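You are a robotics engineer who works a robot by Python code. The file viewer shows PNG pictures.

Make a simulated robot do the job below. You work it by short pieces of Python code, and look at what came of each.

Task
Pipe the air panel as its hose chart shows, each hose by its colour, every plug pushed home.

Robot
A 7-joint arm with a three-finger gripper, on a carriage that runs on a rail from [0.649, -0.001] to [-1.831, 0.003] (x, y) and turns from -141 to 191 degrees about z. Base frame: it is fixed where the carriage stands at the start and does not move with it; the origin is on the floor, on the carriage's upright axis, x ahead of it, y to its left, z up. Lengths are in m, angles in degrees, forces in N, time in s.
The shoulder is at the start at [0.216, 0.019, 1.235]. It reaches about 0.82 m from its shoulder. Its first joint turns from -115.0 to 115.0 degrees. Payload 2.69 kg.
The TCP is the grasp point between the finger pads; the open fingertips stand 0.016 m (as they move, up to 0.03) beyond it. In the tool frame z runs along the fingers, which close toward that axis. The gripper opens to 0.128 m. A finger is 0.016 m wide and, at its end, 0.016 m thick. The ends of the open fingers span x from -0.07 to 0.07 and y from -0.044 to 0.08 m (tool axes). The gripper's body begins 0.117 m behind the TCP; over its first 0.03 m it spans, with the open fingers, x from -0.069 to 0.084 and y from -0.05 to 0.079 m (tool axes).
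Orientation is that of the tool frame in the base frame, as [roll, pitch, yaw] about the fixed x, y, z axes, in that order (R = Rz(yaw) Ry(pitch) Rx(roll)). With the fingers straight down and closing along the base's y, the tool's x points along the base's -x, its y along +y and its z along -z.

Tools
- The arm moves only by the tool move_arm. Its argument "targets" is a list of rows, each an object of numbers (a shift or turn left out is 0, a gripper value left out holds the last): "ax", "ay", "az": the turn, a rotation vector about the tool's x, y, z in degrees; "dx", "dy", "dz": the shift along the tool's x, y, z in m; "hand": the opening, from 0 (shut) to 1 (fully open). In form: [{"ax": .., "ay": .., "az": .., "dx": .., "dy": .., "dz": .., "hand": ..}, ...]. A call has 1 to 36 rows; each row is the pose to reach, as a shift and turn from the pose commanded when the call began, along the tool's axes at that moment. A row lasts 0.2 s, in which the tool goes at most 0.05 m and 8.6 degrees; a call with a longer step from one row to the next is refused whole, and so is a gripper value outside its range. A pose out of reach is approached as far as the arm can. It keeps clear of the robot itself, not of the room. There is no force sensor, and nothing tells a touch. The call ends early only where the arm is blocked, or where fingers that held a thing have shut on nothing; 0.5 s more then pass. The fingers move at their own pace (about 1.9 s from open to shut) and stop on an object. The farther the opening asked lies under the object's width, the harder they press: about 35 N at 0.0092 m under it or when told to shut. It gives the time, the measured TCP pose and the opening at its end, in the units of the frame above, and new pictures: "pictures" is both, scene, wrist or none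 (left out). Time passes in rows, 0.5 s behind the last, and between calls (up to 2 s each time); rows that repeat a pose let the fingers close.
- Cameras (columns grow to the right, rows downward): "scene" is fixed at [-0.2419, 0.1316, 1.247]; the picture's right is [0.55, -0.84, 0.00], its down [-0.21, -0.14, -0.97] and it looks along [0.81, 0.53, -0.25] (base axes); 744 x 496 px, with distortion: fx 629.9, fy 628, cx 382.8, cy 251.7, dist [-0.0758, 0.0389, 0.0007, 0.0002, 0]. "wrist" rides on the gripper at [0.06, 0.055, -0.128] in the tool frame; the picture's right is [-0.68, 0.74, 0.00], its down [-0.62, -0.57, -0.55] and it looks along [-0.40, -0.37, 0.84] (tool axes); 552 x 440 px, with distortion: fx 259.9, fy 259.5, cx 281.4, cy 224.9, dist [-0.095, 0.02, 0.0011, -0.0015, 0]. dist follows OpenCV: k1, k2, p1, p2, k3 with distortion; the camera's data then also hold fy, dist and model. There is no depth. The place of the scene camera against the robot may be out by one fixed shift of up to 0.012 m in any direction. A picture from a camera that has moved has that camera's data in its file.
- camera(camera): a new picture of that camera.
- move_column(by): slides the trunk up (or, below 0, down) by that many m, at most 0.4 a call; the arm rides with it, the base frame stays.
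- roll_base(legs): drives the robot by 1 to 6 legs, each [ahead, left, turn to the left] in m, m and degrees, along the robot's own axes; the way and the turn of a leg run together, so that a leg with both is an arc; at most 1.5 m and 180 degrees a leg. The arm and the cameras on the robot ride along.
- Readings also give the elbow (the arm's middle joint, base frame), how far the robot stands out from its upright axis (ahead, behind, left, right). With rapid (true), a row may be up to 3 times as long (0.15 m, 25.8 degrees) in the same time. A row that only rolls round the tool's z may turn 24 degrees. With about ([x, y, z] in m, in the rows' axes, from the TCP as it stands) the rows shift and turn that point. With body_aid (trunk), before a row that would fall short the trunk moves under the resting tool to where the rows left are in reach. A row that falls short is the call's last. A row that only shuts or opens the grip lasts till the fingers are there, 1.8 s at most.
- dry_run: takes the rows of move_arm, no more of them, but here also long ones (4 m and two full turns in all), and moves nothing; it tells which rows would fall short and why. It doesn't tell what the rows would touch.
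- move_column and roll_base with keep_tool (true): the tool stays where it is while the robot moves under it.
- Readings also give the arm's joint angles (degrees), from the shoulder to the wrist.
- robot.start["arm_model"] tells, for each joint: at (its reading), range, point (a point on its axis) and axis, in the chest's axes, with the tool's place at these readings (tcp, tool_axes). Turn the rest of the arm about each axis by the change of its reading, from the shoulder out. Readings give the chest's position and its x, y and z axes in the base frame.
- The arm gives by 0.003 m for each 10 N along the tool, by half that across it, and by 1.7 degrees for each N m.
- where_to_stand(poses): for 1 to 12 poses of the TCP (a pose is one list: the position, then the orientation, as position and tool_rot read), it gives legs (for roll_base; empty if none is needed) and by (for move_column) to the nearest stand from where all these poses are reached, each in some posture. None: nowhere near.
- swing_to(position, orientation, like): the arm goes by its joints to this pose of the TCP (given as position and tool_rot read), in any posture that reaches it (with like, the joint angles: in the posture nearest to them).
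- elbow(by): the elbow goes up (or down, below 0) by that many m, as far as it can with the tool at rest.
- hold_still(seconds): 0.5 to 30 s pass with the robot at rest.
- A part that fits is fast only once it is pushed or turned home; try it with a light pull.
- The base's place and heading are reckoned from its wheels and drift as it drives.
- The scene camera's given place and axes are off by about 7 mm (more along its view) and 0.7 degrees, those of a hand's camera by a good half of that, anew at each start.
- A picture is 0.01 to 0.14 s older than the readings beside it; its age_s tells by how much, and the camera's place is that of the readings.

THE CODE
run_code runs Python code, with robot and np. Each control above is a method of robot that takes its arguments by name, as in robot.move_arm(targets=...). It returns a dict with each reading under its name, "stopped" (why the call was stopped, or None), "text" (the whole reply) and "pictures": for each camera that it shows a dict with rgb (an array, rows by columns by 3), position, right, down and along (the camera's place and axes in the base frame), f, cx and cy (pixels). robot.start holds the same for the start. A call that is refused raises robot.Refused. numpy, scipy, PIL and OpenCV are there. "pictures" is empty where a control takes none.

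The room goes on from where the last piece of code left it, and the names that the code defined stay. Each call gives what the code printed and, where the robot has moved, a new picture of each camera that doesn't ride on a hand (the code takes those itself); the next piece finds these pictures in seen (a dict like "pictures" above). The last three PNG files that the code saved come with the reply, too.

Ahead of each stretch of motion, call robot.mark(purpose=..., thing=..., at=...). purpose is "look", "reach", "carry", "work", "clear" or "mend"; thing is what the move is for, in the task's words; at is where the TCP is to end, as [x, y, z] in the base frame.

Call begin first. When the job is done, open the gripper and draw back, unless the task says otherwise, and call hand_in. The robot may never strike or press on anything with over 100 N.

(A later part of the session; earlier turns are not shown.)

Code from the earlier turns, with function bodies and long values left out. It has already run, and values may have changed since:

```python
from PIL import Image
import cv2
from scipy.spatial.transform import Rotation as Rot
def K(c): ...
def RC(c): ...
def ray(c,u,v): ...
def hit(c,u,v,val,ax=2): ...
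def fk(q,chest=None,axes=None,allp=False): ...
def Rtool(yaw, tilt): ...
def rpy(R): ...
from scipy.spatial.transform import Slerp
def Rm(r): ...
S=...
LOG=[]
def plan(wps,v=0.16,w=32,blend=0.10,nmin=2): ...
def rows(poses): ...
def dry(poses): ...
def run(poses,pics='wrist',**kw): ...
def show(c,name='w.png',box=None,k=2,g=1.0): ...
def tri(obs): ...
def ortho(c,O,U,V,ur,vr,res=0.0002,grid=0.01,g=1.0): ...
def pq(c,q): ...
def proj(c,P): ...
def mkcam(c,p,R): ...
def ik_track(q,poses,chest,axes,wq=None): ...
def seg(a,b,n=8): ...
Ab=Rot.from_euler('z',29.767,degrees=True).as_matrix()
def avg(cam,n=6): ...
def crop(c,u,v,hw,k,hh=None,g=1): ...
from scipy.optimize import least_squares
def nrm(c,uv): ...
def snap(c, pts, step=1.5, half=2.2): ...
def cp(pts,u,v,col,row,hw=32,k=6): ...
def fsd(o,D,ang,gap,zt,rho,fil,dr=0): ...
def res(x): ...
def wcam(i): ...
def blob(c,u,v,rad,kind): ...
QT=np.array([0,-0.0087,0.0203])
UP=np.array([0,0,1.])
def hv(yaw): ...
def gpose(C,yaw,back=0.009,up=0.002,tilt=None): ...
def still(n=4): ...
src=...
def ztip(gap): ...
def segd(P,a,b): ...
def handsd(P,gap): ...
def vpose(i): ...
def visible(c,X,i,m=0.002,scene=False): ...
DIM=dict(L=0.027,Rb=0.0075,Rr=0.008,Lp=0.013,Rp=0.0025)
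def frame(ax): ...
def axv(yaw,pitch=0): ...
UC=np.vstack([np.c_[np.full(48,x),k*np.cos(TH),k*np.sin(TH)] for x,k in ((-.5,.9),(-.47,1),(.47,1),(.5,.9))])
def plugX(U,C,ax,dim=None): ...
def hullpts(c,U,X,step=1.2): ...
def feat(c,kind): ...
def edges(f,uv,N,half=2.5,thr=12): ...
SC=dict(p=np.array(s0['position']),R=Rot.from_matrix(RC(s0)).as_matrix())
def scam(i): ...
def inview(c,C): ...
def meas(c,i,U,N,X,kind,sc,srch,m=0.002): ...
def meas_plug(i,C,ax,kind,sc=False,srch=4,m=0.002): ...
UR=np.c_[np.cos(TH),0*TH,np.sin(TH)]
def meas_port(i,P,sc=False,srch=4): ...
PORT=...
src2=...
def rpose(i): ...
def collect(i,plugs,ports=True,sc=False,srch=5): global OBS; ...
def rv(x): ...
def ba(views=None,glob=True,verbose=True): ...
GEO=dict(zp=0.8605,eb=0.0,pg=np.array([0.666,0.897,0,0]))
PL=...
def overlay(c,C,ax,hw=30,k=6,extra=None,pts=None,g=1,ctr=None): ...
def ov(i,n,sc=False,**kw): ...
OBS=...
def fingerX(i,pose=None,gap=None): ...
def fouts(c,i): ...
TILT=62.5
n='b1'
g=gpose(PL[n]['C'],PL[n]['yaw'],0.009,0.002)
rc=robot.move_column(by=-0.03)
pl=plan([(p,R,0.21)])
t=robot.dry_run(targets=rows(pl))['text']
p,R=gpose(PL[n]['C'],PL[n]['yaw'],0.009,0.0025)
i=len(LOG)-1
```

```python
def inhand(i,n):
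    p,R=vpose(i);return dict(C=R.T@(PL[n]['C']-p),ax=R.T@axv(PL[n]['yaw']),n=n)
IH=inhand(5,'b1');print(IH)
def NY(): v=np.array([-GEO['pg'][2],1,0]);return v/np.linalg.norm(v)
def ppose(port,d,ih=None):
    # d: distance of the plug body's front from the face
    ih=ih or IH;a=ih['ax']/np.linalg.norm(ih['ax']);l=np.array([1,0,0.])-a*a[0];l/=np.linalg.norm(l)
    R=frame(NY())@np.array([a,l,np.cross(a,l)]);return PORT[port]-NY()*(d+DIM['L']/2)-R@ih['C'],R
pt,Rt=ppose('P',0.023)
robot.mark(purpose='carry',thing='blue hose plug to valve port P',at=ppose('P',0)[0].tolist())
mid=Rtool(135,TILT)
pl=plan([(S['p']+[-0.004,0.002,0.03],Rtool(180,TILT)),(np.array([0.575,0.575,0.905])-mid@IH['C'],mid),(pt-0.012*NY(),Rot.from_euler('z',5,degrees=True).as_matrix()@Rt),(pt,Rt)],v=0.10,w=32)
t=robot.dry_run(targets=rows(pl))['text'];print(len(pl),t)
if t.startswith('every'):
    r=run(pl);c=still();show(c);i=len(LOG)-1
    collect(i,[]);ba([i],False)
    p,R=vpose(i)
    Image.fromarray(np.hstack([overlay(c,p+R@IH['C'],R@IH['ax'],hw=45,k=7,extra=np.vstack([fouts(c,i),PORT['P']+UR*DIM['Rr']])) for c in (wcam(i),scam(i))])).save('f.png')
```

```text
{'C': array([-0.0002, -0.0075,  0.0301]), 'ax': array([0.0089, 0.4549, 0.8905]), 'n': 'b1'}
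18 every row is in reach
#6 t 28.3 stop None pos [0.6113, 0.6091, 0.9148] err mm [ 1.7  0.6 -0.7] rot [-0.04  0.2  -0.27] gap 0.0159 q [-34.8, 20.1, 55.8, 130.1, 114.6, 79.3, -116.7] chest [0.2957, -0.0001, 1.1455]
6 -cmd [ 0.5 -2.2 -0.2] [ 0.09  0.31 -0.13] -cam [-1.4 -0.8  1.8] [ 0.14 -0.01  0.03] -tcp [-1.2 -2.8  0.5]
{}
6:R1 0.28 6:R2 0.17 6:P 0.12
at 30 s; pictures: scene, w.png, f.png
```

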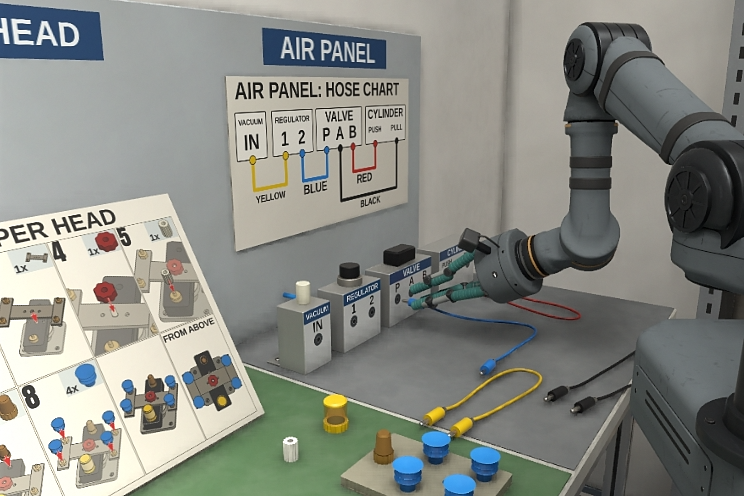

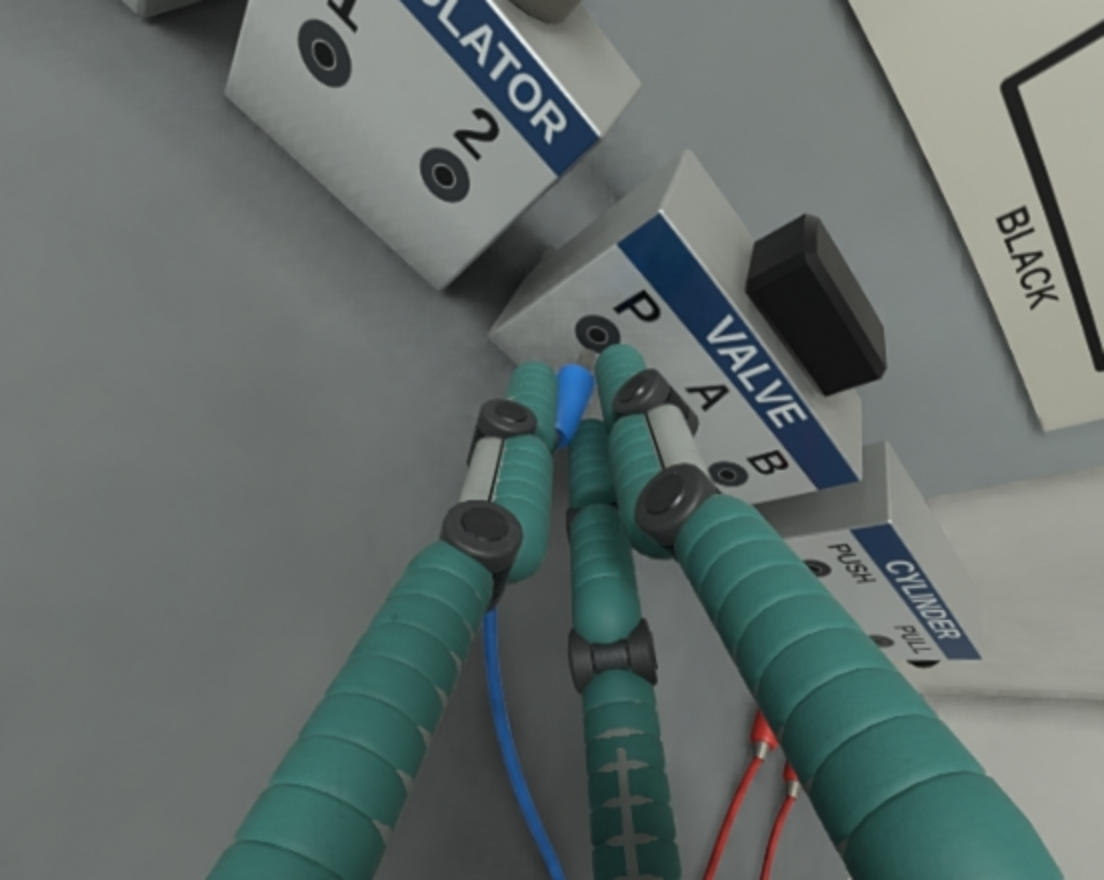

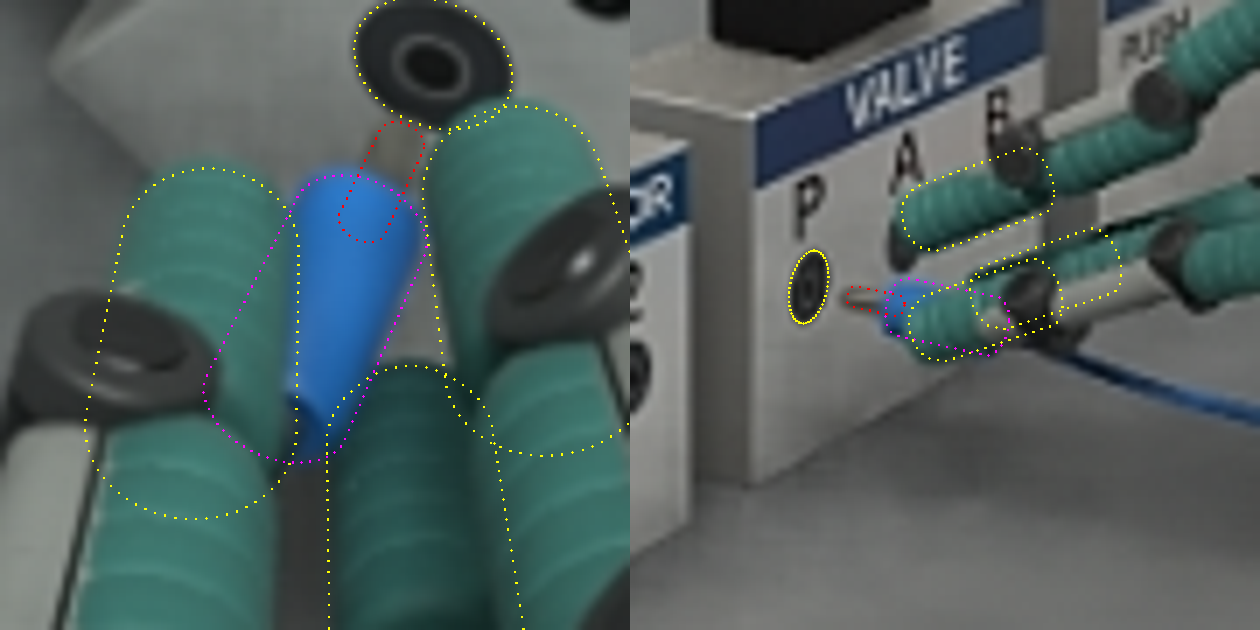

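```python
src=src.replace("'w':(R+G+B)/3}","'w':(R+G+B)/3,'F':np.minimum(G-R,2*(G-B)+30)}")
_k=(dict(DIM),dict(SC));exec(src);DIM.update(_k[0]);SC.update(_k[1])
def collectF(i):
    global OBS
    OBS=[o for o in OBS if o[:3]!=(i,True,'F')];c=scam(i);p,R=vpose(i);Xs=fingerX(i);out=[]
    hulls=[cv2.convexHull(proj(c,np.vstack([X,X-0.05*R[:,2]])).astype(np.float32)) for X in Xs]
    for k,X in enumerate(Xs):
        U,N=hullpts(c,(X-p)@R,X);uv=proj(c,p+U@R.T);ok=U[:,2]>0.012
        for j in range(3):
            if j!=k: ok&=np.array([cv2.pointPolygonTest(hulls[j],(float(a),float(b)),True)<-2 for a,b in uv])
        E,g=edges(feat(c,'F'),uv,N,2.5,5);ok&=g;out.append((U[ok],N[ok],E[ok]))
    o=tuple(np.vstack(x) for x in zip(*out))
    if len(o[0])>15: OBS.append((i,True,'F')+o)
src2=src2.replace("            if n in Pt: X=","            if n=='F':\n                p,R=V[i] if i in V else vpose(i);X=p+(U+[0,0,d[5]])@R.T;eb=d[6]*100\n            elif n in Pt: X=").replace("GEO['eb']])","GEO['eb'],GEO['dzt'],GEO['ef']])").replace("eb=d[4],pg=pg","eb=d[4],dzt=d[5],ef=d[6],pg=pg").replace("d[4]/0.003]","d[4]/0.003,d[5]/0.001,d[6]/0.003]").replace("(1.2 if n[0]=='k' else 0.5)","(1.2 if n[0] in 'kF' else 0.5)").replace("OBS=[]  #","#")
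exec(src2)
for it in range(2):
    for j in (1,2,3,4,6): collectF(j)
    collect(6,[]);collect(4,['b1','b2']);ba(verbose=it)
def fit_inhand(i,ih,sig=(0.0006,0.0008,0.0012,0.03),use_scene=True):
    p,R=vpose(i);cur=dict(ih);F=frame(R@ih['ax'])
    def mk(x): return p+R@ih['C']+F@(x[:3]+0.008*np.array([0,x[3],x[4]])),F@np.array([1,x[3],x[4]])/np.sqrt(1+x[3]**2+x[4]**2)
    x=np.zeros(5)
    for it in range(2):
        C,ax=mk(x);M=[]
        for sc in ((False,True) if use_scene else (False,)):
            c=scam(i) if sc else wcam(i);U,N=hullpts(c,UC,plugX(UC,C,ax));X=plugX(U,C,ax);ok=visible(c,X,i,0.0008,sc)&(U[:,0]>-0.4)
            E,g=edges(feat(c,ih['n'][0]),proj(c,X),N,2.2,10);ok&=g;M.append((c,U[ok],N[ok],E[ok]))
        eb=0 if ih['n'][0]=='k' else GEO['eb']*100
        f=lambda x:np.concatenate([(((proj(c,plugX(U,*mk(x)))-E)*N).sum(1)+eb)/0.6 for c,U,N,E in M if len(U)]+[x/[sig[2],sig[0],sig[1],sig[3],sig[3]]])
        o=least_squares(f,x,x_scale=1e-3,loss='soft_l1');x=o.x
    C,ax=mk(x);print('inhand shift(ax,left,up)',(x[:3]*1e3).round(2),'yaw,pitch',np.degrees(x[3:]).round(1),[len(m[1]) for m in M],'rms',o.fun.std().round(2))
    return dict(C=R.T@(C-p),ax=R.T@ax,n=ih['n'])
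def status(i,port,ih,name='f.png',g=1,hw=40):
    p,R=vpose(i);C=p+R@ih['C'];ax=R@ih['ax']
    print('front-port',((C+ax*DIM['L']/2-PORT[port])*1e3).round(1),'tip-port',((C+ax*(DIM['L']/2+DIM['Lp'])-PORT[port])*1e3).round(1),'ax',ax.round(3),'finger1 to face',((PORT[port][1]-fingerX(i)[0][:,1].max())*1e3).round(1))
    Image.fromarray(np.hstack([overlay(c,C,ax,hw=h,k=k,g=g,extra=np.vstack([fouts(c,i),PORT[port]+UR*DIM['Rr']]),ctr=C+ax*0.012) for c,h,k in ((wcam(i),35,8),(scam(i),28,10))])).save(name)
IH2=fit_inhand(6,IH);status(6,'P',IH2)
```

```text
Traceback (most recent call last):
  File "code26", line 18, in <module>
    collect(6,[]);collect(4,['b1','b2']);ba(verbose=it)
                                         ~~^^^^^^^^^^^^
KeyError: 'dzt'
at 30 s; pictures: none, as the robot has not moved
```

```python
GEO.update(dzt=0.0,ef=0.0)
for it in range(2):
    for j in (1,2,3,4,6): collectF(j)
    collect(6,[]);collect(4,['b1','b2']);ba(verbose=it)
def fit_inhand(i,ih,sig=(0.0006,0.0008,0.0012,0.03),use_scene=True):
    p,R=vpose(i);cur=dict(ih);F=frame(R@ih['ax'])
    def mk(x): return p+R@ih['C']+F@(x[:3]+0.008*np.array([0,x[3],x[4]])),F@np.array([1,x[3],x[4]])/np.sqrt(1+x[3]**2+x[4]**2)
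    x=np.zeros(5)
    for it in range(2):
        C,ax=mk(x);M=[]
        for sc in ((False,True) if use_scene else (False,)):
            c=scam(i) if sc else wcam(i);U,N=hullpts(c,UC,plugX(UC,C,ax));X=plugX(U,C,ax);ok=visible(c,X,i,0.0008,sc)&(U[:,0]>-0.4)
            E,g=edges(feat(c,ih['n'][0]),proj(c,X),N,2.2,10);ok&=g;M.append((c,U[ok],N[ok],E[ok]))
        eb=0 if ih['n'][0]=='k' else GEO['eb']*100
        f=lambda x:np.concatenate([(((proj(c,plugX(U,*mk(x)))-E)*N).sum(1)+eb)/0.6 for c,U,N,E in M if len(U)]+[x/[sig[2],sig[0],sig[1],sig[3],sig[3]]])
        o=least_squares(f,x,x_scale=1e-3,loss='soft_l1');x=o.x
    C,ax=mk(x);print('inhand shift(ax,left,up)',(x[:3]*1e3).round(2),'yaw,pitch',np.degrees(x[3:]).round(1),[len(m[1]) for m in M],'rms',o.fun.std().round(2))
    return dict(C=R.T@(C-p),ax=R.T@ax,n=ih['n'])
def status(i,port,ih,name='f.png',g=1,hw=40):
    p,R=vpose(i);C=p+R@ih['C'];ax=R@ih['ax']
    print('front-port',((C+ax*DIM['L']/2-PORT[port])*1e3).round(1),'tip-port',((C+ax*(DIM['L']/2+DIM['Lp'])-PORT[port])*1e3).round(1),'ax',ax.round(3),'finger1 to face',((PORT[port][1]-fingerX(i)[0][:,1].max())*1e3).round(1))
    Image.fromarray(np.hstack([overlay(c,C,ax,hw=h,k=k,g=g,extra=np.vstack([fouts(c,i),PORT[port]+UR*DIM['Rr']]),ctr=C+ax*0.012) for c,h,k in ((wcam(i),35,8),(scam(i),28,10))])).save(name)
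IH2=fit_inhand(6,IH);status(6,'P',IH2)
```

```text
he [ 1.7023 -6.8982  3.7736] [-0.0108 -0.1406 -0.2457] sc [ 0.6648  0.8496 -5.5351] [-0.121   0.2925  0.5087] 
dim [ 26.4528   6.9197   8.9777 856.9779  -2.703   -0.3357  -2.2254] pg [ 0.6686  0.8951 -0.0024  0.0012] {'IN': 0.4008, 'R1': 0.4868, 'R2': 0.5348, 'P': 0.6106, 'A': 0.6556, 'B': 0.7006, 'PUSH': 0.7858, 'PULL': 0.8764}
1 -cmd [0.3 0.7 1. ] [ 0.1   0.15 -0.17] -cam [-0.6 -0.4 -0.2] [-0.06 -0.02  0.05] -tcp [-1.  -0.4  0.2]
2 -cmd [0.5 1.  0.2] [ 0.07  0.06 -0.19] -cam [ 0.9 -0.2 -0.6] [-0.05 -0.07 -0.1 ] -tcp [-0.1  0.5  0. ]
3 -cmd [-0.4 -0.1 -0.9] [ 0.37  0.32 -0.29] -cam [-0.3 -0.8 -0.2] [ 0.09 -0.05 -0.04] -tcp [ 0.8 -0.6 -0.5]
4 -cmd [-1.2  0.9 -0. ] [-0.02  0.16 -0.32] -cam [-0.6  0.2  0.1] [0.07 0.02 0.04] -tcp [ 0.8 -0.3 -0.3]
5 -cmd [ 0.8 -0.2  0.9] [-0.12  0.47 -0.49] -cam [-0.2 -1.2  0.6] [ 0.01 -0.03  0.04] -tcp [0.9 0.7 0.9]
6 -cmd [ 0.8 -0.7 -0.7] [-0.05  0.26 -0.16] -cam [-1.   0.7  1.3] [-0.   -0.05  0.  ] -tcp [-0.8 -1.3  0. ]
{'b1': ([0.5228, 0.5019], 182.8), 'b2': ([0.5244, 0.462], 182.8), 'k1': ([0.4994, 0.3519], 162.2), 'k2': ([0.4879, 0.313], 161.2), 'y1': ([0.3608, 0.4586], 173.2), 'y2': ([0.3558, 0.4191], 173.1)}
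6s:F 0.20 6:R1 0.12 6:R2 0.06 6:P 0.13
inhand shift(ax,left,up) [0.09 0.53 0.18] yaw,pitch [-0.1  0.5] [35, 15] rms 0.34
front-port [  0.  -24.2  -0.3] tip-port [  0.2 -11.2  -0.2] ax [0.009 1.    0.008] finger1 to face 26.7
at 30 s; pictures: f.png
```

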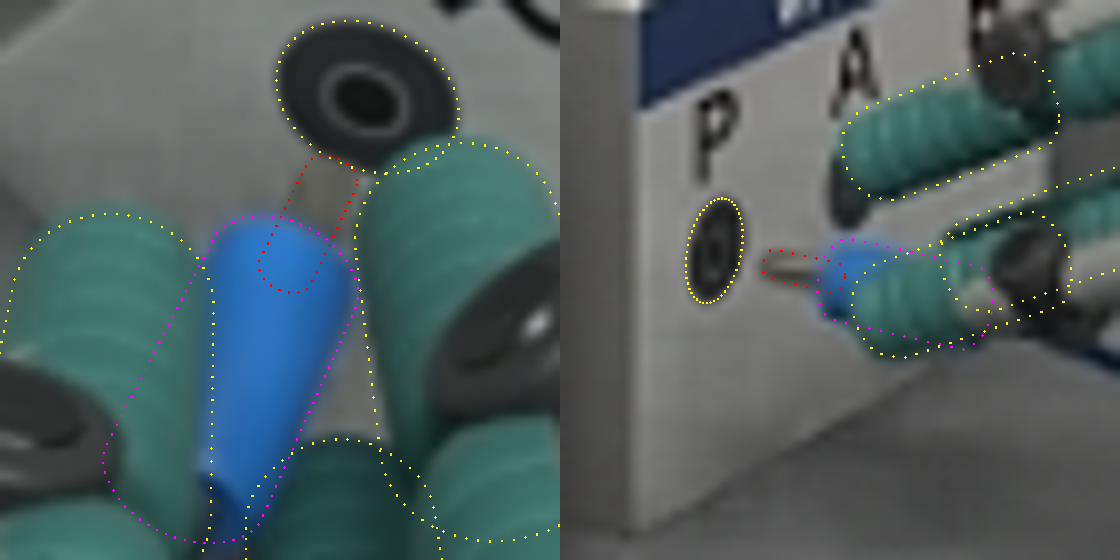

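```python
def push(i,port,ih,over=0.003):
    p,R=vpose(i);C=p+R@ih['C'];ax=R@ih['ax'];e=PORT[port]-(C+ax*(DIM['L']/2+0.008));d=(PORT[port]-C)@NY()-DIM['L']/2;lat=e-(e@NY())*NY()
    base=S['p']+lat+d*NY();S['home']=base.copy()
    robot.mark(purpose='work',thing=NAME[ih['n'][0]]+' hose plug, push home in '+PN[port],at=(base+over*NY()).tolist())
    ds=[x for x in (-0.019,-0.015) if x>-d+0.002]+[-0.0115,-0.008,-0.0045,-0.0015]+list(np.linspace(-0.0015,over,int(np.ceil((over+0.0015)/0.0025))+1)[1:])
    return run([(base+x*NY(),S['R'],0.0) for x in ds])
NAME=dict(b='blue',y='yellow',r='red',k='black');PN=dict(IN='vacuum IN',R1='regulator 1',R2='regulator 2',P='valve P',A='valve A',B='valve B',PUSH='cylinder PUSH',PULL='cylinder PULL')
USED=set()
def locate(plugs=(),skip=()):
    c=still(3);i=len(LOG)-1
    for it in range(2):
        collect(i,list(plugs),[n for n in PORT if n not in USED and n not in skip]);collectF(i)
        if not any(o[0]==i and not o[1] for o in OBS): print('no wrist features')
        ba([i],False,verbose=it)
    return i
IH=IH2;r=push(6,'P',IH);USED.add('P')
LOG[-1]['prior']=0.5*(rpose(7)[0]+r['position']);LOG[-1]['pe']=LOG[-1]['prior']
i=locate();IH2=fit_inhand(i,IH);status(i,'P',IH2)
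```

```text
#7 t 32.4 stop None pos [0.6107, 0.6295, 0.9163] err mm [ 1.2 -6.2  0.6] rot [-0.53  0.51  0.04] gap 0.0159 q [-35.8, 18.4, 55.6, 125.6, 117.2, 74.5, -111.2] chest [0.2948, -0.0035, 1.1446]
time_s: 32.4
position: [0.6107, 0.6295, 0.9163]
tool_rot: [117.6, -0.5, 179.3]
finger_gap: 0.0159
joint angles: [-35.8, 18.4, 55.6, 125.6, 117.2, 74.5, -111.2]
elbow: [0.5851, 0.3595, 1.2792]
joints allow a turn about the tool's z of: [280.0, -60.0]
trunk travel left (down, up): [-0.762, 0.228]
robot x, y, heading: [0.293, -0.0019, 29.7]
stands out: [0.618, 2.087, 1.269, 0.386]
chest position: [0.2948, -0.0035, 1.1446]
chest axes: [[0.8681, 0.4965, 0.0012], [-0.4965, 0.8681, 0.0015], [-0.0003, -0.0019, 1.0]]
7 -cmd [ 0.6 -5.2 -0.1] [-0.25  0.35 -0.14] -cam [ 0.6  0.3 -0. ] [ 0.01 -0.04  0.04] -tcp [-0.6  1.  -0.6]
{}
7:R1 0.12 7:R2 0.08 7s:F 0.18
inhand shift(ax,left,up) [-0.06  0.15  0.29] yaw,pitch [0.1 0.4] [33, 14] rms 0.33
front-port [-0.5 -1.6  0.9] tip-port [-0.5 11.4  1. ] ax [0.006 1.    0.012] finger1 to face 4.0
at 34 s; pictures: scene, f.png
```

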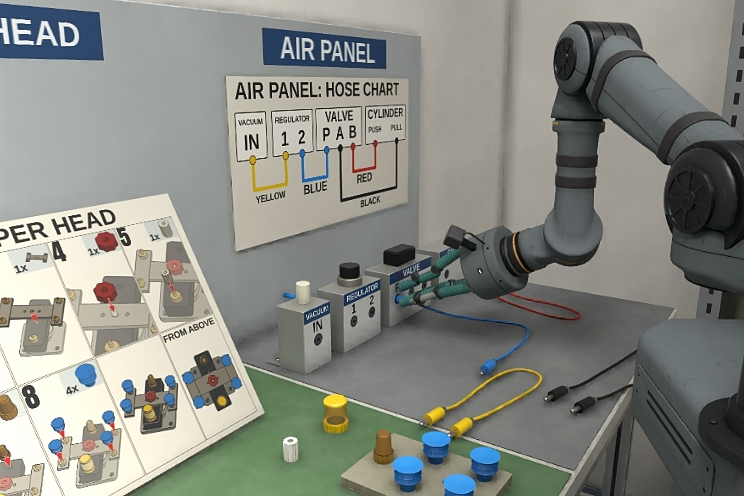

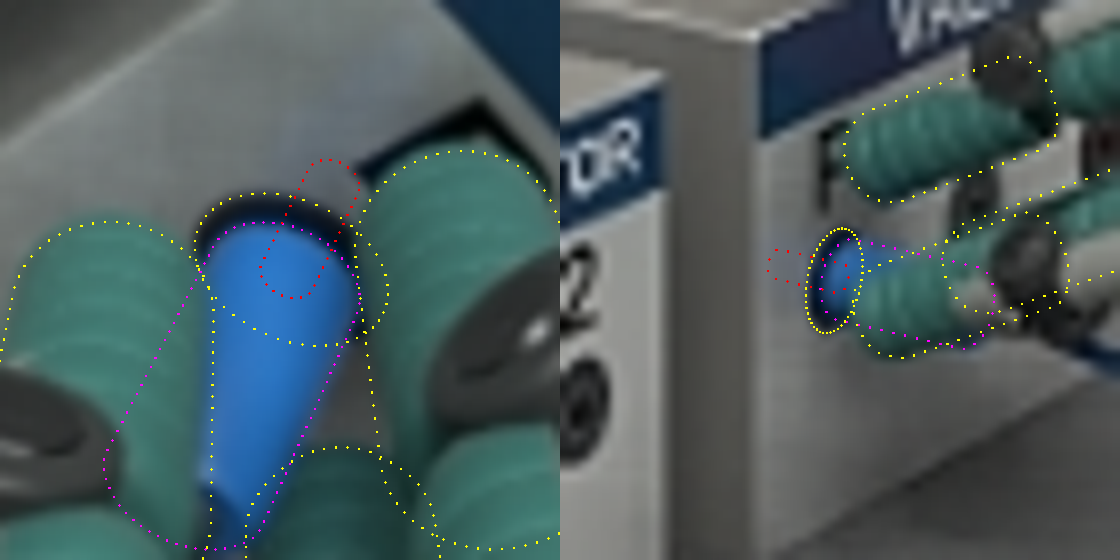

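```python
def loaded():
    i=len(LOG)-1;LOG[i]['prior']=0.5*(rpose(i)[0]+LOG[i]['r']['position']);LOG[i]['pe']=LOG[i]['prior'];LOG[i]['Re']=rpose(i)[1]
r=run([(S['home']+x*NY(),S['R'],0.0) for x in (0.005,0.007)]);loaded()
i=locate();IH3=fit_inhand(i,IH);status(i,'P',IH3)
```

```text
#8 t 36.4 stop None pos [0.6098, 0.6331, 0.9155] err mm [ 0.2 -6.6 -0.2] rot [-0.33  0.3   0.03] gap 0.0159 q [-36.0, 18.2, 55.9, 124.9, 117.5, 74.2, -110.7] chest [0.2947, -0.0035, 1.1446]
time_s: 36.4
position: [0.6098, 0.6331, 0.9155]
tool_rot: [117.4, -0.3, 179.3]
finger_gap: 0.0159
joint angles: [-36.0, 18.2, 55.9, 124.9, 117.5, 74.2, -110.7]
elbow: [0.5862, 0.3615, 1.2775]
joints allow a turn about the tool's z of: [280.0, -60.0]
trunk travel left (down, up): [-0.762, 0.228]
robot x, y, heading: [0.293, -0.0019, 29.7]
stands out: [0.62, 2.087, 1.269, 0.386]
chest position: [0.2947, -0.0035, 1.1446]
chest axes: [[0.868, 0.4965, 0.0012], [-0.4965, 0.868, 0.0014], [-0.0004, -0.0019, 1.0]]
8 -cmd [ 0.7 -6.9 -0.2] [-0.45  0.44 -0.03] -cam [0.2 0.3 0.6] [ 0.01 -0.01  0.04] -tcp [ 0.4 -0.3  0. ]
{}
8:R1 0.12 8:R2 0.08 8s:F 0.16
inhand shift(ax,left,up) [-0.23  0.24  0.44] yaw,pitch [0.2 0.7] [33, 14] rms 0.29
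front-port [-0.7  0.4  0.8] tip-port [-0.6 13.4  1. ] ax [0.004 1.    0.012] finger1 to face 1.7
at 38 s; pictures: scene, f.png
```

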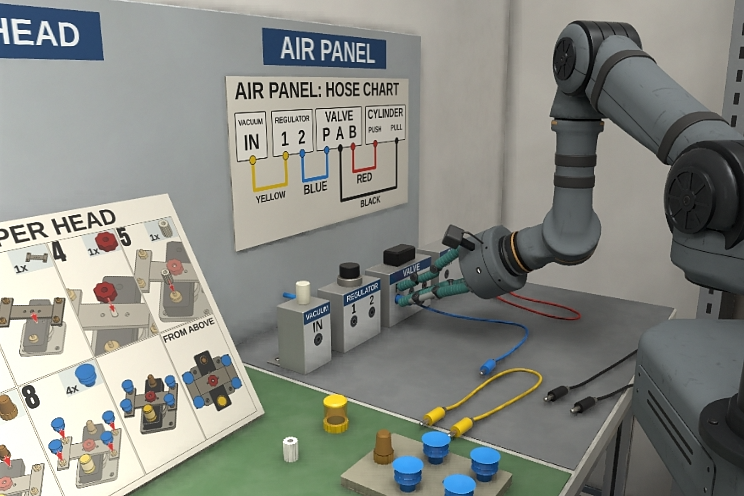

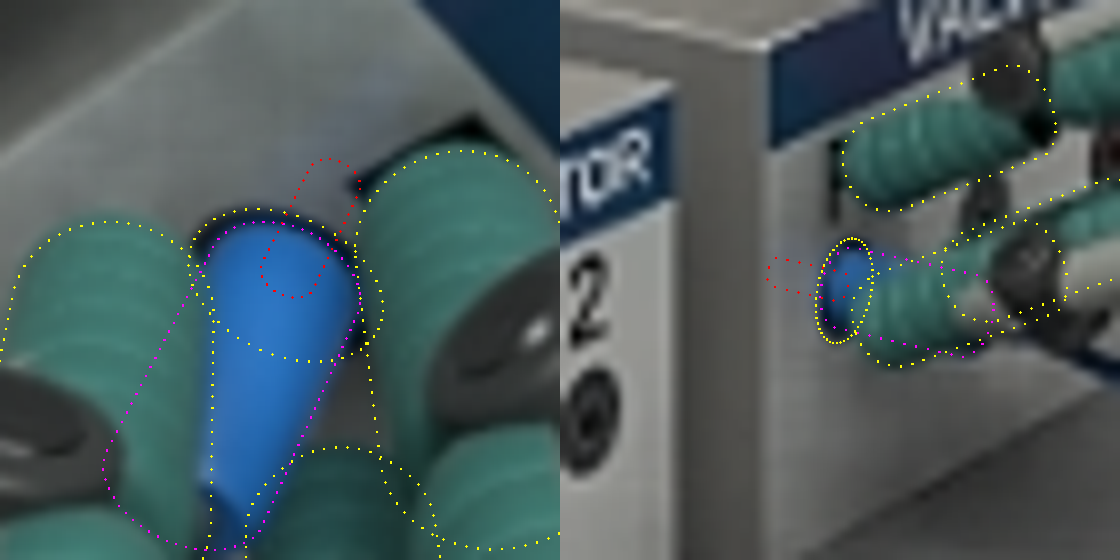

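```python
robot.mark(purpose='work',thing='blue hose plug, light pull at valve P',at=(S['home']-0.002*NY()).tolist())
r=run([(S['home']+x*NY(),S['R'],0.0) for x in (0.003,0.0,-0.002)]);loaded()
i=locate();IH3=fit_inhand(i,IH);status(i,'P',IH3)
```

```text
#9 t 39.0 stop None pos [0.6097, 0.6329, 0.9152] err mm [ 0.2  2.2 -0.5] rot [ 0.16  0.2  -0.17] gap 0.0159 q [-36.0, 18.6, 56.1, 125.5, 117.1, 75.8, -112.1] chest [0.2953, 0.0, 1.1455]
9 -cmd [ 0.6  1.8 -0.6] [ 0.17  0.24 -0.07] -cam [-1.3 -0.2 -0.3] [-0.01 -0.02  0.07] -tcp [ 0.4 -0.4 -0.1]
{}
9:R1 0.11 9:R2 0.07 9s:F 0.17
inhand shift(ax,left,up) [-0.12  0.17  0.38] yaw,pitch [0.2 0.5] [33, 14] rms 0.28
front-port [-0.6  0.4  0.7] tip-port [-0.6 13.4  1. ] ax [0.004 1.    0.019] finger1 to face 2.1
at 40 s; pictures: scene, f.png
```

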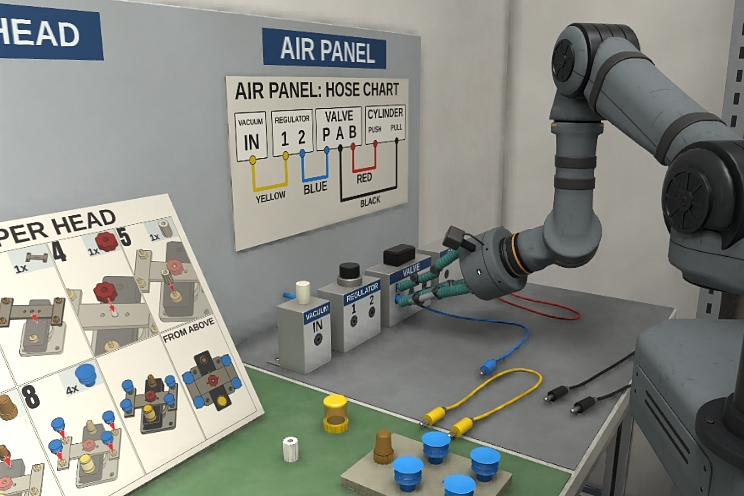

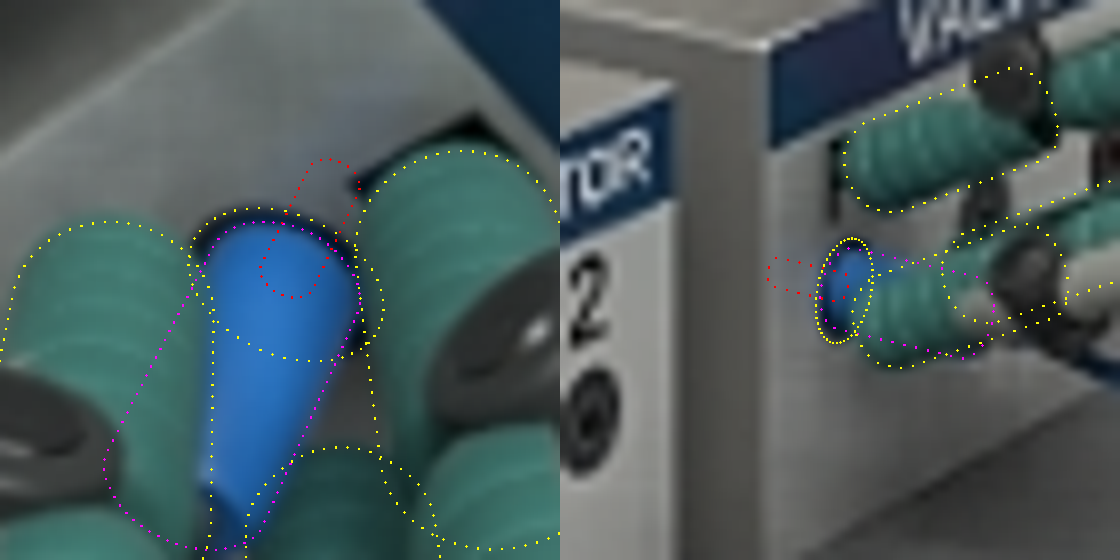

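```python
def fit_rest(n,C,yaw,views,srch=6,free_z=False):
    x=np.r_[C[0],C[1],np.radians(yaw),GEO['zp'],0];x0=x.copy()
    mk=lambda x:(np.array([x[0],x[1],x[3]]),axv(np.degrees(x[2]),np.degrees(x[4])))
    for it in range(4):
        M=[]
        for i,sc in views:
            o=meas_plug(i,*mk(x),n[0],sc,srch if it==0 else 1,0.0012)
            if o is not None:M.append((scam(i) if sc else wcam(i),)+o)
        if not M: print(n,'not seen');return dict(C=np.array(C),yaw=yaw)
        eb=GEO['eb']*100
        f=lambda x:np.concatenate([(((proj(c,plugX(U,*mk(x)))-E)*N).sum(1)+eb)/0.5 for c,U,N,E in M]+[(x-x0)/([.02,.02,.5,.005,.2] if free_z else [.02,.02,.5,1e-5,1e-4])])
        o=least_squares(f,x,x_scale=1e-3,loss='soft_l1');x=o.x
    print(n,'C',mk(x)[0],'yaw %.1f pitch %.1f'%(np.degrees(x[2]),np.degrees(x[4])),'moved',((x[:2]-x0[:2])*1e3).round(1),'rms',(o.fun.std()*.5).round(2),[len(m[1]) for m in M])
    return dict(C=mk(x)[0],yaw=np.degrees(x[2]),pitch=np.degrees(x[4]))
def showrest(g,views,name='f.png',gam=1):
    Image.fromarray(np.hstack([overlay(scam(i) if sc else wcam(i),g['C'],axv(g['yaw'],g.get('pitch',0)),hw=25 if sc else 40,k=8 if sc else 5,g=gam) for i,sc in views])).save(name)
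fit_rest('b2',PL['b2']['C'],PL['b2']['yaw'],[(3,True)])
G=fit_rest('b2',PL['b2']['C'],PL['b2']['yaw'],[(9,True),(8,True)]);showrest(G,[(3,True),(9,True)])
```

```text
b2 C [0.5235 0.462  0.857 ] yaw 183.2 pitch -0.0 moved [-0.9 -0.1] rms 0.22 [35]
b2 C [0.5237 0.462  0.857 ] yaw 183.6 pitch -0.0 moved [-0.8 -0. ] rms 0.22 [35, 35]
at 40 s; pictures: f.png
```

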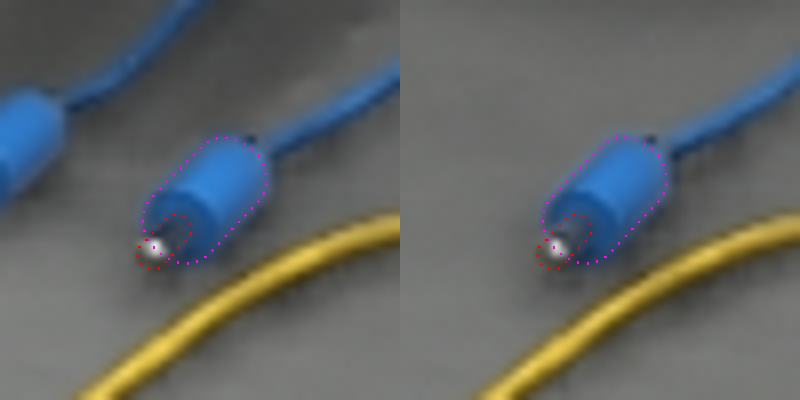

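```python
def release(port,col,lift=(0,-0.025,0.04),hand=0.24):
    tgt=S['home']+np.array(lift);robot.mark(purpose='clear',thing=NAME[col]+' hose plug in '+PN[port],at=tgt.tolist())
    h=S['home'];R=S['R'];L=np.array(lift)
    return run([(h+0.0004*NY(),R,hand)]+[(h+f*L,R,hand) for f in (0.2,0.6,1.0)])
def go(wps,**kw):
    pl=plan(wps,**kw);t=robot.dry_run(targets=rows(pl))['text']
    if not t.startswith('every'): raise RuntimeError(t)
    return run(pl)
BACK=0.0092
def seated(i,port,col,name='g.png'):
    C=PORT[port]-NY()*DIM['L']/2
    Image.fromarray(np.hstack([overlay(c,C,NY(),hw=h,k=k,extra=PORT[port]+UR*DIM['Rr']) for c,h,k in ((wcam(i),30,6),(scam(i),20,9))])).save(name)
r=release('P','b');i=locate();seated(i,'P','b')
G=PL['b2'];p,R=gpose(G['C'],G['yaw'],BACK,0.008)
robot.mark(purpose='reach',thing='second blue hose plug',at=gpose(G['C'],G['yaw'],BACK,0.0025)[0].tolist())
r=go([(np.array([0.585,0.53,0.95]),Rtool(135,TILT)),(p+[0.004,0.002,0.03],Rtool(G['yaw']-2,TILT),0.2),(p,R,0.2)],v=0.13,w=34)
i=locate();G=fit_rest('b2',G['C'],G['yaw'],[(i,False),(i,True)]);showrest(G,[(i,False),(i,True)]);show(wcam(i))
```

```text
#10 t 41.9 stop None pos [0.6095, 0.608, 0.9541] err mm [-0.   0.3 -1.6] rot [ 0.06  0.2  -0.07] gap 0.0312 q [-34.7, 19.9, 47.1, 133.4, 114.6, 74.6, -111.0] chest [0.2952, -0.0003, 1.1455]
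10 -cmd [ 0.1 -0.1 -0.8] [ 0.01  0.21 -0.18] -cam [-1.   0.4  1.2] [-0.06 -0.13  0.07] -tcp [ 0.2 -0.4  0.9]
{}
10:R1 0.08 10:R2 0.06 10:A 0.11 10s:F 0.18
#11 t 45.7 stop None pos [0.5475, 0.4636, 0.8802] err mm [-0.1  0.4 -1.9] rot [ 0.19  0.21 -0.02] gap 0.0253 q [-7.9, -9.4, 81.7, 54.2, -1.5, 118.9, -101.0] chest [0.2953, -0.0003, 1.1455]
11 -cmd [ 0.  -0.  -1.9] [ 0.24  0.18 -0.24] -cam [-0.1 -0.  -0.7] [ 0.06  0.05 -0.09] -tcp [ 0.1 -0.4 -0.1]
{}
11:IN 0.09 11s:F 0.32
b2 C [0.5244 0.462  0.857 ] yaw 182.4 pitch -0.0 moved [-0.1 -0. ] rms 0.23 [52, 37]
at 46 s; pictures: scene, g.png, f.png, w.png
```

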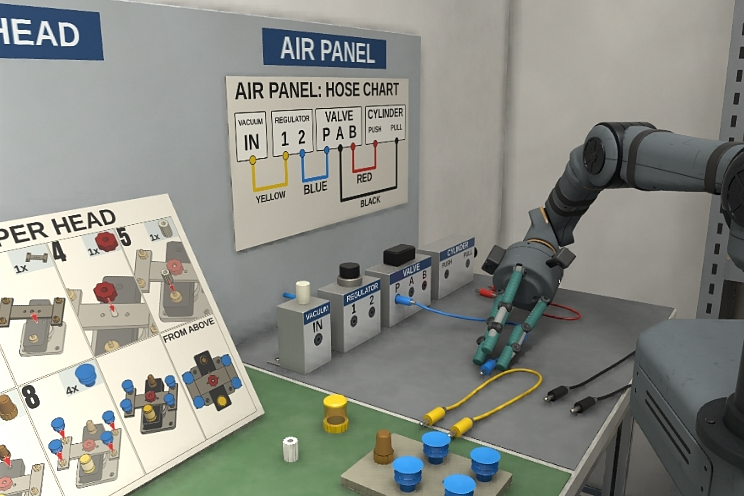

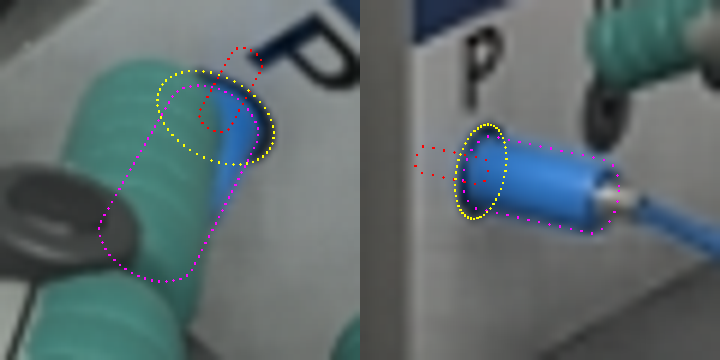

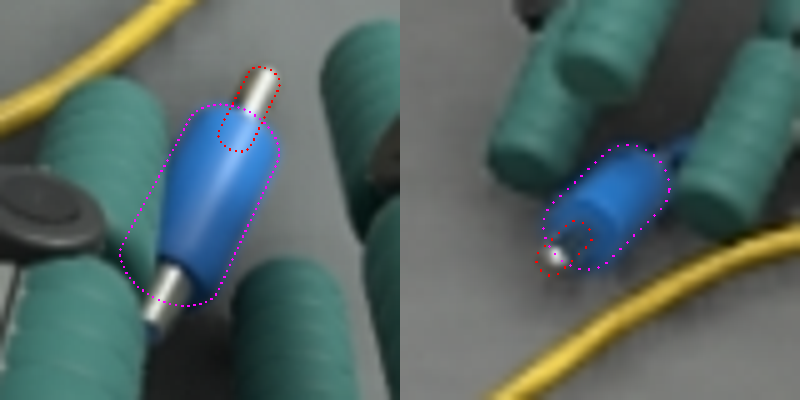

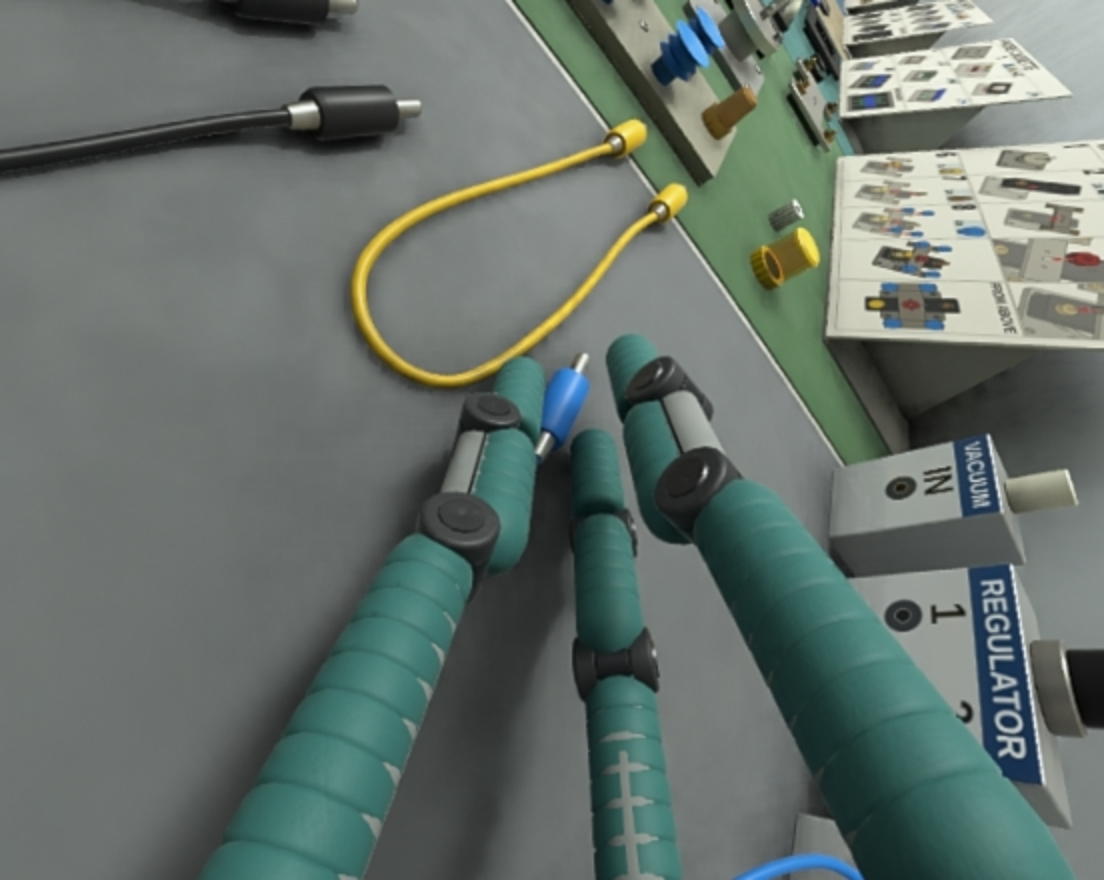

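```python
def grip(i,G,n,up=0.0028):
    p,R=gpose(G['C'],G['yaw'],BACK,up);pe,Re=vpose(i);off=(pe+Re@QT)-(S['p']+S['R']@QT);print('off',(off*1e3).round(1),'step',((p-off-S['p'])*1e3).round(1))
    r=run([(p-off,R,0.0)])
    j=locate();pj,Rj=vpose(j);ih=dict(C=Rj.T@(G['C']-pj),ax=Rj.T@axv(G['yaw'],G.get('pitch',0)),n=n);print(ih,'gap',r['finger_gap'])
    return ih,fit_inhand(j,ih)
def carry(port,ih,mids=None,v=0.11,w=32,lift=0.03):
    pt,Rt=ppose(port,0.022,ih);pt=pt+[-0.0004,0,0.0006]
    robot.mark(purpose='carry',thing=NAME[ih['n'][0]]+' hose plug to '+PN[port],at=ppose(port,0,ih)[0].tolist())
    sl=Slerp([0,1],Rot.from_matrix([S['R'],Rt]));R=lambda t:sl(t).as_matrix()
    pre=pt-0.015*NY()+0.001*UP;p1=S['p']+lift*UP+0.03*(pre-S['p'])*[1,1,0]
    if mids is None: mids=[((p1+pre)/2+0.008*UP,R(0.52))]
    return go([(p1,R(0.03))]+mids+[(pre,R(0.97)),(pt,Rt)],v=v,w=w)
IH,IH2=grip(i,G,'b2')
assert 0.012<S['last']['finger_gap']<0.02
r=carry('R2',IH2);i=locate();IH2=fit_inhand(i,IH);status(i,'R2',IH2);show(wcam(i))
```

```text
off [-0.   0.1 -1.9] step [-0.  -0.3 -3.3]
#12 t 46.4 stop None pos [0.5487, 0.4625, 0.8787] err mm [ 1.1 -0.4 -0.1] rot [-0.01  0.2  -0.21] gap 0.0166 q [-7.9, -9.3, 81.9, 54.6, -0.8, 118.0, -100.7] chest [0.2953, -0.0005, 1.1455]
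12 -cmd [ 0.2  0.1 -1.3] [ 0.17  0.17 -0.3 ] -cam [ 0.1 -0.5 -0.8] [0.06 0.04 0.01] -tcp [-1.   0.5 -1.3]
{}
12:IN 0.09 12:R1 0.08 12s:F 0.23
{'C': array([ 0.0002, -0.0074,  0.0302]), 'ax': array([0.0053, 0.4592, 0.8883]), 'n': 'b2'} gap 0.0166
inhand shift(ax,left,up) [ 0.51 -0.03  0.01] yaw,pitch [-0.1 -0.5] [37, 26] rms 0.43
#13 t 52.1 stop None pos [0.5358, 0.6091, 0.9153] err mm [ 1.5 -0.5 -0.6] rot [-0.04  0.1  -0.29] gap 0.0162 q [-37.8, 11.4, 56.1, 140.7, 122.3, 92.5, -126.9] chest [0.2955, -0.0004, 1.1455]
13 -cmd [ 1.5 -0.4  0.3] [-0.02  0.08 -0.21] -cam [-1.   0.8 -0.2] [ 0.04 -0.02  0.13] -tcp [0.  0.1 0.9]
{}
13:IN 0.12 13:R1 0.14 13:R2 0.06 13s:F 0.22
inhand shift(ax,left,up) [ 0.94 -0.15  0.03] yaw,pitch [ 0.3 -1. ] [35, 16] rms 0.37
front-port [  1.2 -22.    0.7] tip-port [ 1.1 -9.   0.6] ax [-0.001  1.    -0.01 ] finger1 to face 25.4
at 54 s; pictures: scene, f.png, w.png
```

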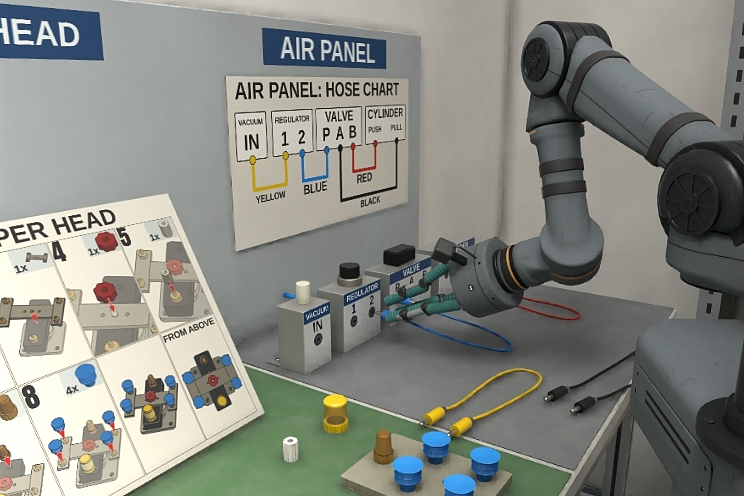

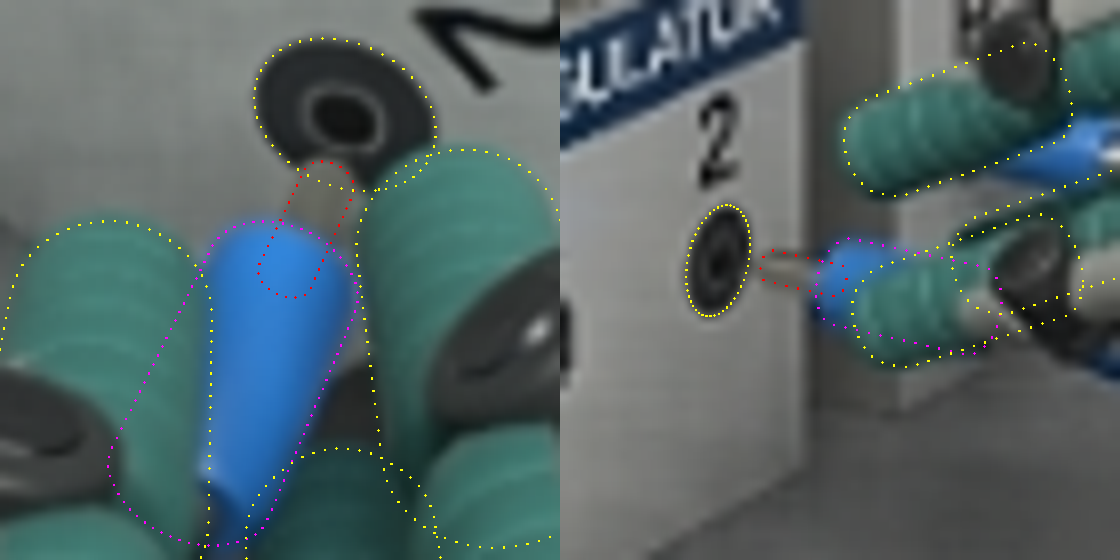

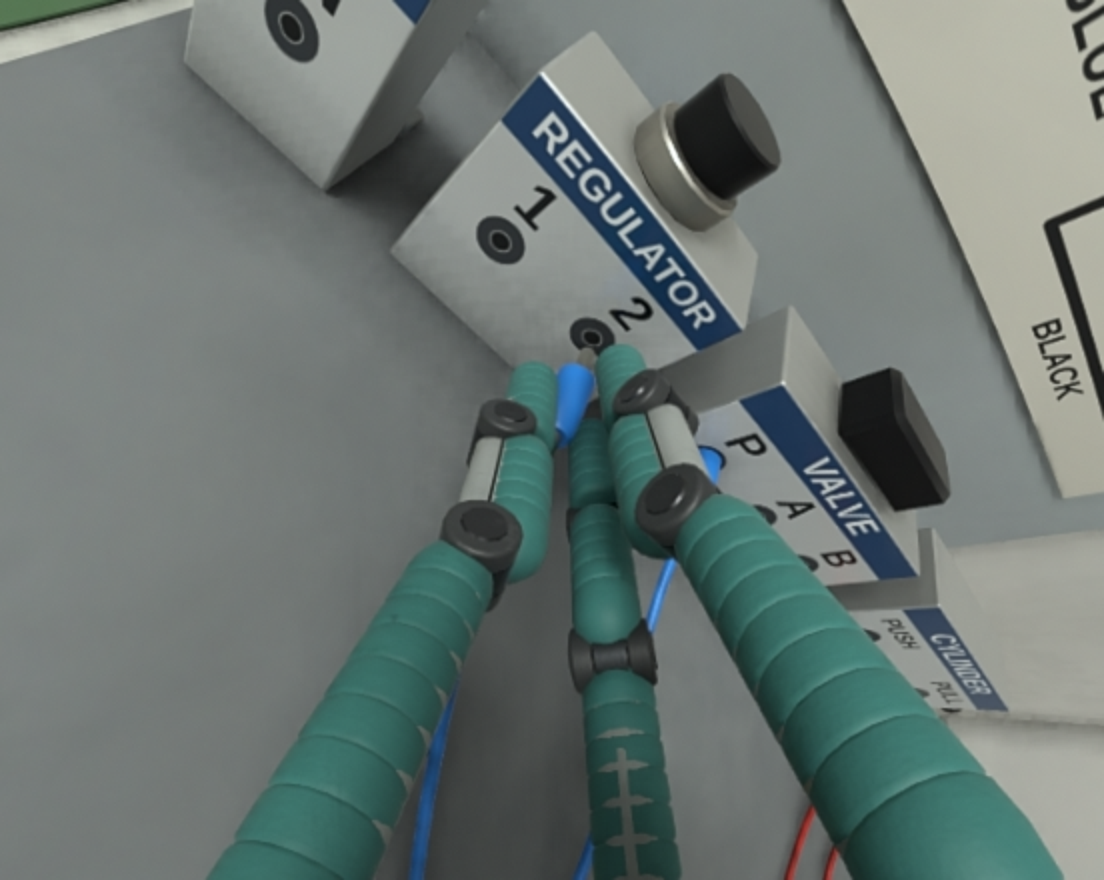

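```python
AIM=np.array([-0.0002,0,0.0004])
def push(i,port,ih,over=0.007):
    p,R=vpose(i);C=p+R@ih['C'];ax=R@ih['ax'];e=PORT[port]+AIM-(C+ax*(DIM['L']/2+0.008));d=(PORT[port]-C)@NY()-DIM['L']/2;lat=e-(e@NY())*NY()
    base=S['p']+lat+d*NY();S['home']=base.copy()
    robot.mark(purpose='work',thing=NAME[ih['n'][0]]+' hose plug, push home in '+PN[port],at=base.tolist())
    ds=[x for x in (-0.019,-0.015) if x>-d+0.002]+[-0.0115,-0.008,-0.004,0.0,0.003,0.0055,over]
    return run([(base+x*NY(),S['R'],0.0) for x in ds])
def run(poses,pics='wrist',**kw):
    r=robot.move_arm(targets=rows(poses),pictures=pics,**kw)
    S['p'],S['R'],S['h']=poses[-1][0].copy(),poses[-1][1].copy(),poses[-1][2];S['last']=r
    e=np.array(r['position'])-S['p'];er=Rot.from_matrix(Rm(r)@S['R'].T).as_rotvec(degrees=True)
    LOG.append(dict(p=S['p'].copy(),R=S['R'].copy(),h=S['h'],r=r))
    print('#%d'%(len(LOG)-1),'t',r['time_s'],'stop',r['stopped'],'pos',r['position'],'err mm',(e*1e3).round(1),'rot',er.round(2),'gap',r['finger_gap'],'q',r['joint angles'],'chest',r['chest position'])
    if r['stopped'] or np.linalg.norm(e)>0.012: print(r['text']);raise RuntimeError('stopped or off')
    return r
def depth(i,port,ih):
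    p,R=vpose(i);return (p+R@(ih['C']+ih['ax']*DIM['L']/2)-PORT[port])@NY()
def pull(port,ih):
    robot.mark(purpose='work',thing=NAME[ih['n'][0]]+' hose plug, light pull at '+PN[port],at=(S['home']-0.002*NY()).tolist())
    run([(S['home']+x*NY(),S['R'],0.0) for x in (0.003,0.0,-0.002)]);loaded()
    i=locate();h=fit_inhand(i,ih);status(i,port,h,'g.png');return depth(i,port,h)
def insert(i,port,ih,g=1):
    push(i,port,ih);USED.add(port);loaded();i=locate();h=fit_inhand(i,ih);status(i,port,h,g=g);d=depth(i,port,h)
    if d>-0.0005: return d,pull(port,ih)
    return d,None
IH=IH2;print(insert(i,'R2',IH))
```

```text
#14 t 55.9 stop None pos [0.5347, 0.632, 0.9155] err mm [ 1.7 -6.6 -0.1] rot [-0.54  0.2  -0.19] gap 0.0162 q [-39.3, 10.5, 55.3, 135.9, 126.6, 85.6, -120.6] chest [0.2958, -0.0024, 1.1454]
14 -cmd [ 1.4 -6.7  0.2] [-0.67  0.18 -0.34] -cam [-0.3  0.9  0.5] [ 0.05 -0.01  0.08] -tcp [-0.4 -0.1  0.3]
{}
14:IN 0.17 14:R1 0.15 14s:F 0.20
inhand shift(ax,left,up) [0.13 0.15 0.15] yaw,pitch [-0.7  0.6] [35, 15] rms 0.3
front-port [-0.2  0.6  0.3] tip-port [ 0.  13.6  0.1] ax [ 0.013  1.    -0.011] finger1 to face 2.6
#15 t 58.2 stop None pos [0.5345, 0.6317, 0.9151] err mm [ 1.6  2.1 -0.5] rot [-0.04  0.1  -0.29] gap 0.0162 q [-39.3, 10.6, 55.9, 136.5, 125.7, 87.9, -122.3] chest [0.2968, -0.0013, 1.1444]
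15 -cmd [ 1.2  2.  -0.3] [ 0.15 -0.04 -0.36] -cam [-0.8  0.2  0.1] [0.04 0.03 0.04] -tcp [-0.3 -0.1  0.3]
{}
15:IN 0.16 15:R1 0.15 15s:F 0.20
inhand shift(ax,left,up) [0.08 0.14 0.14] yaw,pitch [-0.5  0.6] [35, 15] rms 0.32
front-port [-0.3  0.5  0.4] tip-port [-0.1 13.5  0.4] ax [0.011 1.    0.004] finger1 to face 3.1
(np.float64(0.0005900569146010807), np.float64(0.000538528143139736))
at 60 s; pictures: scene, f.png, g.png
```

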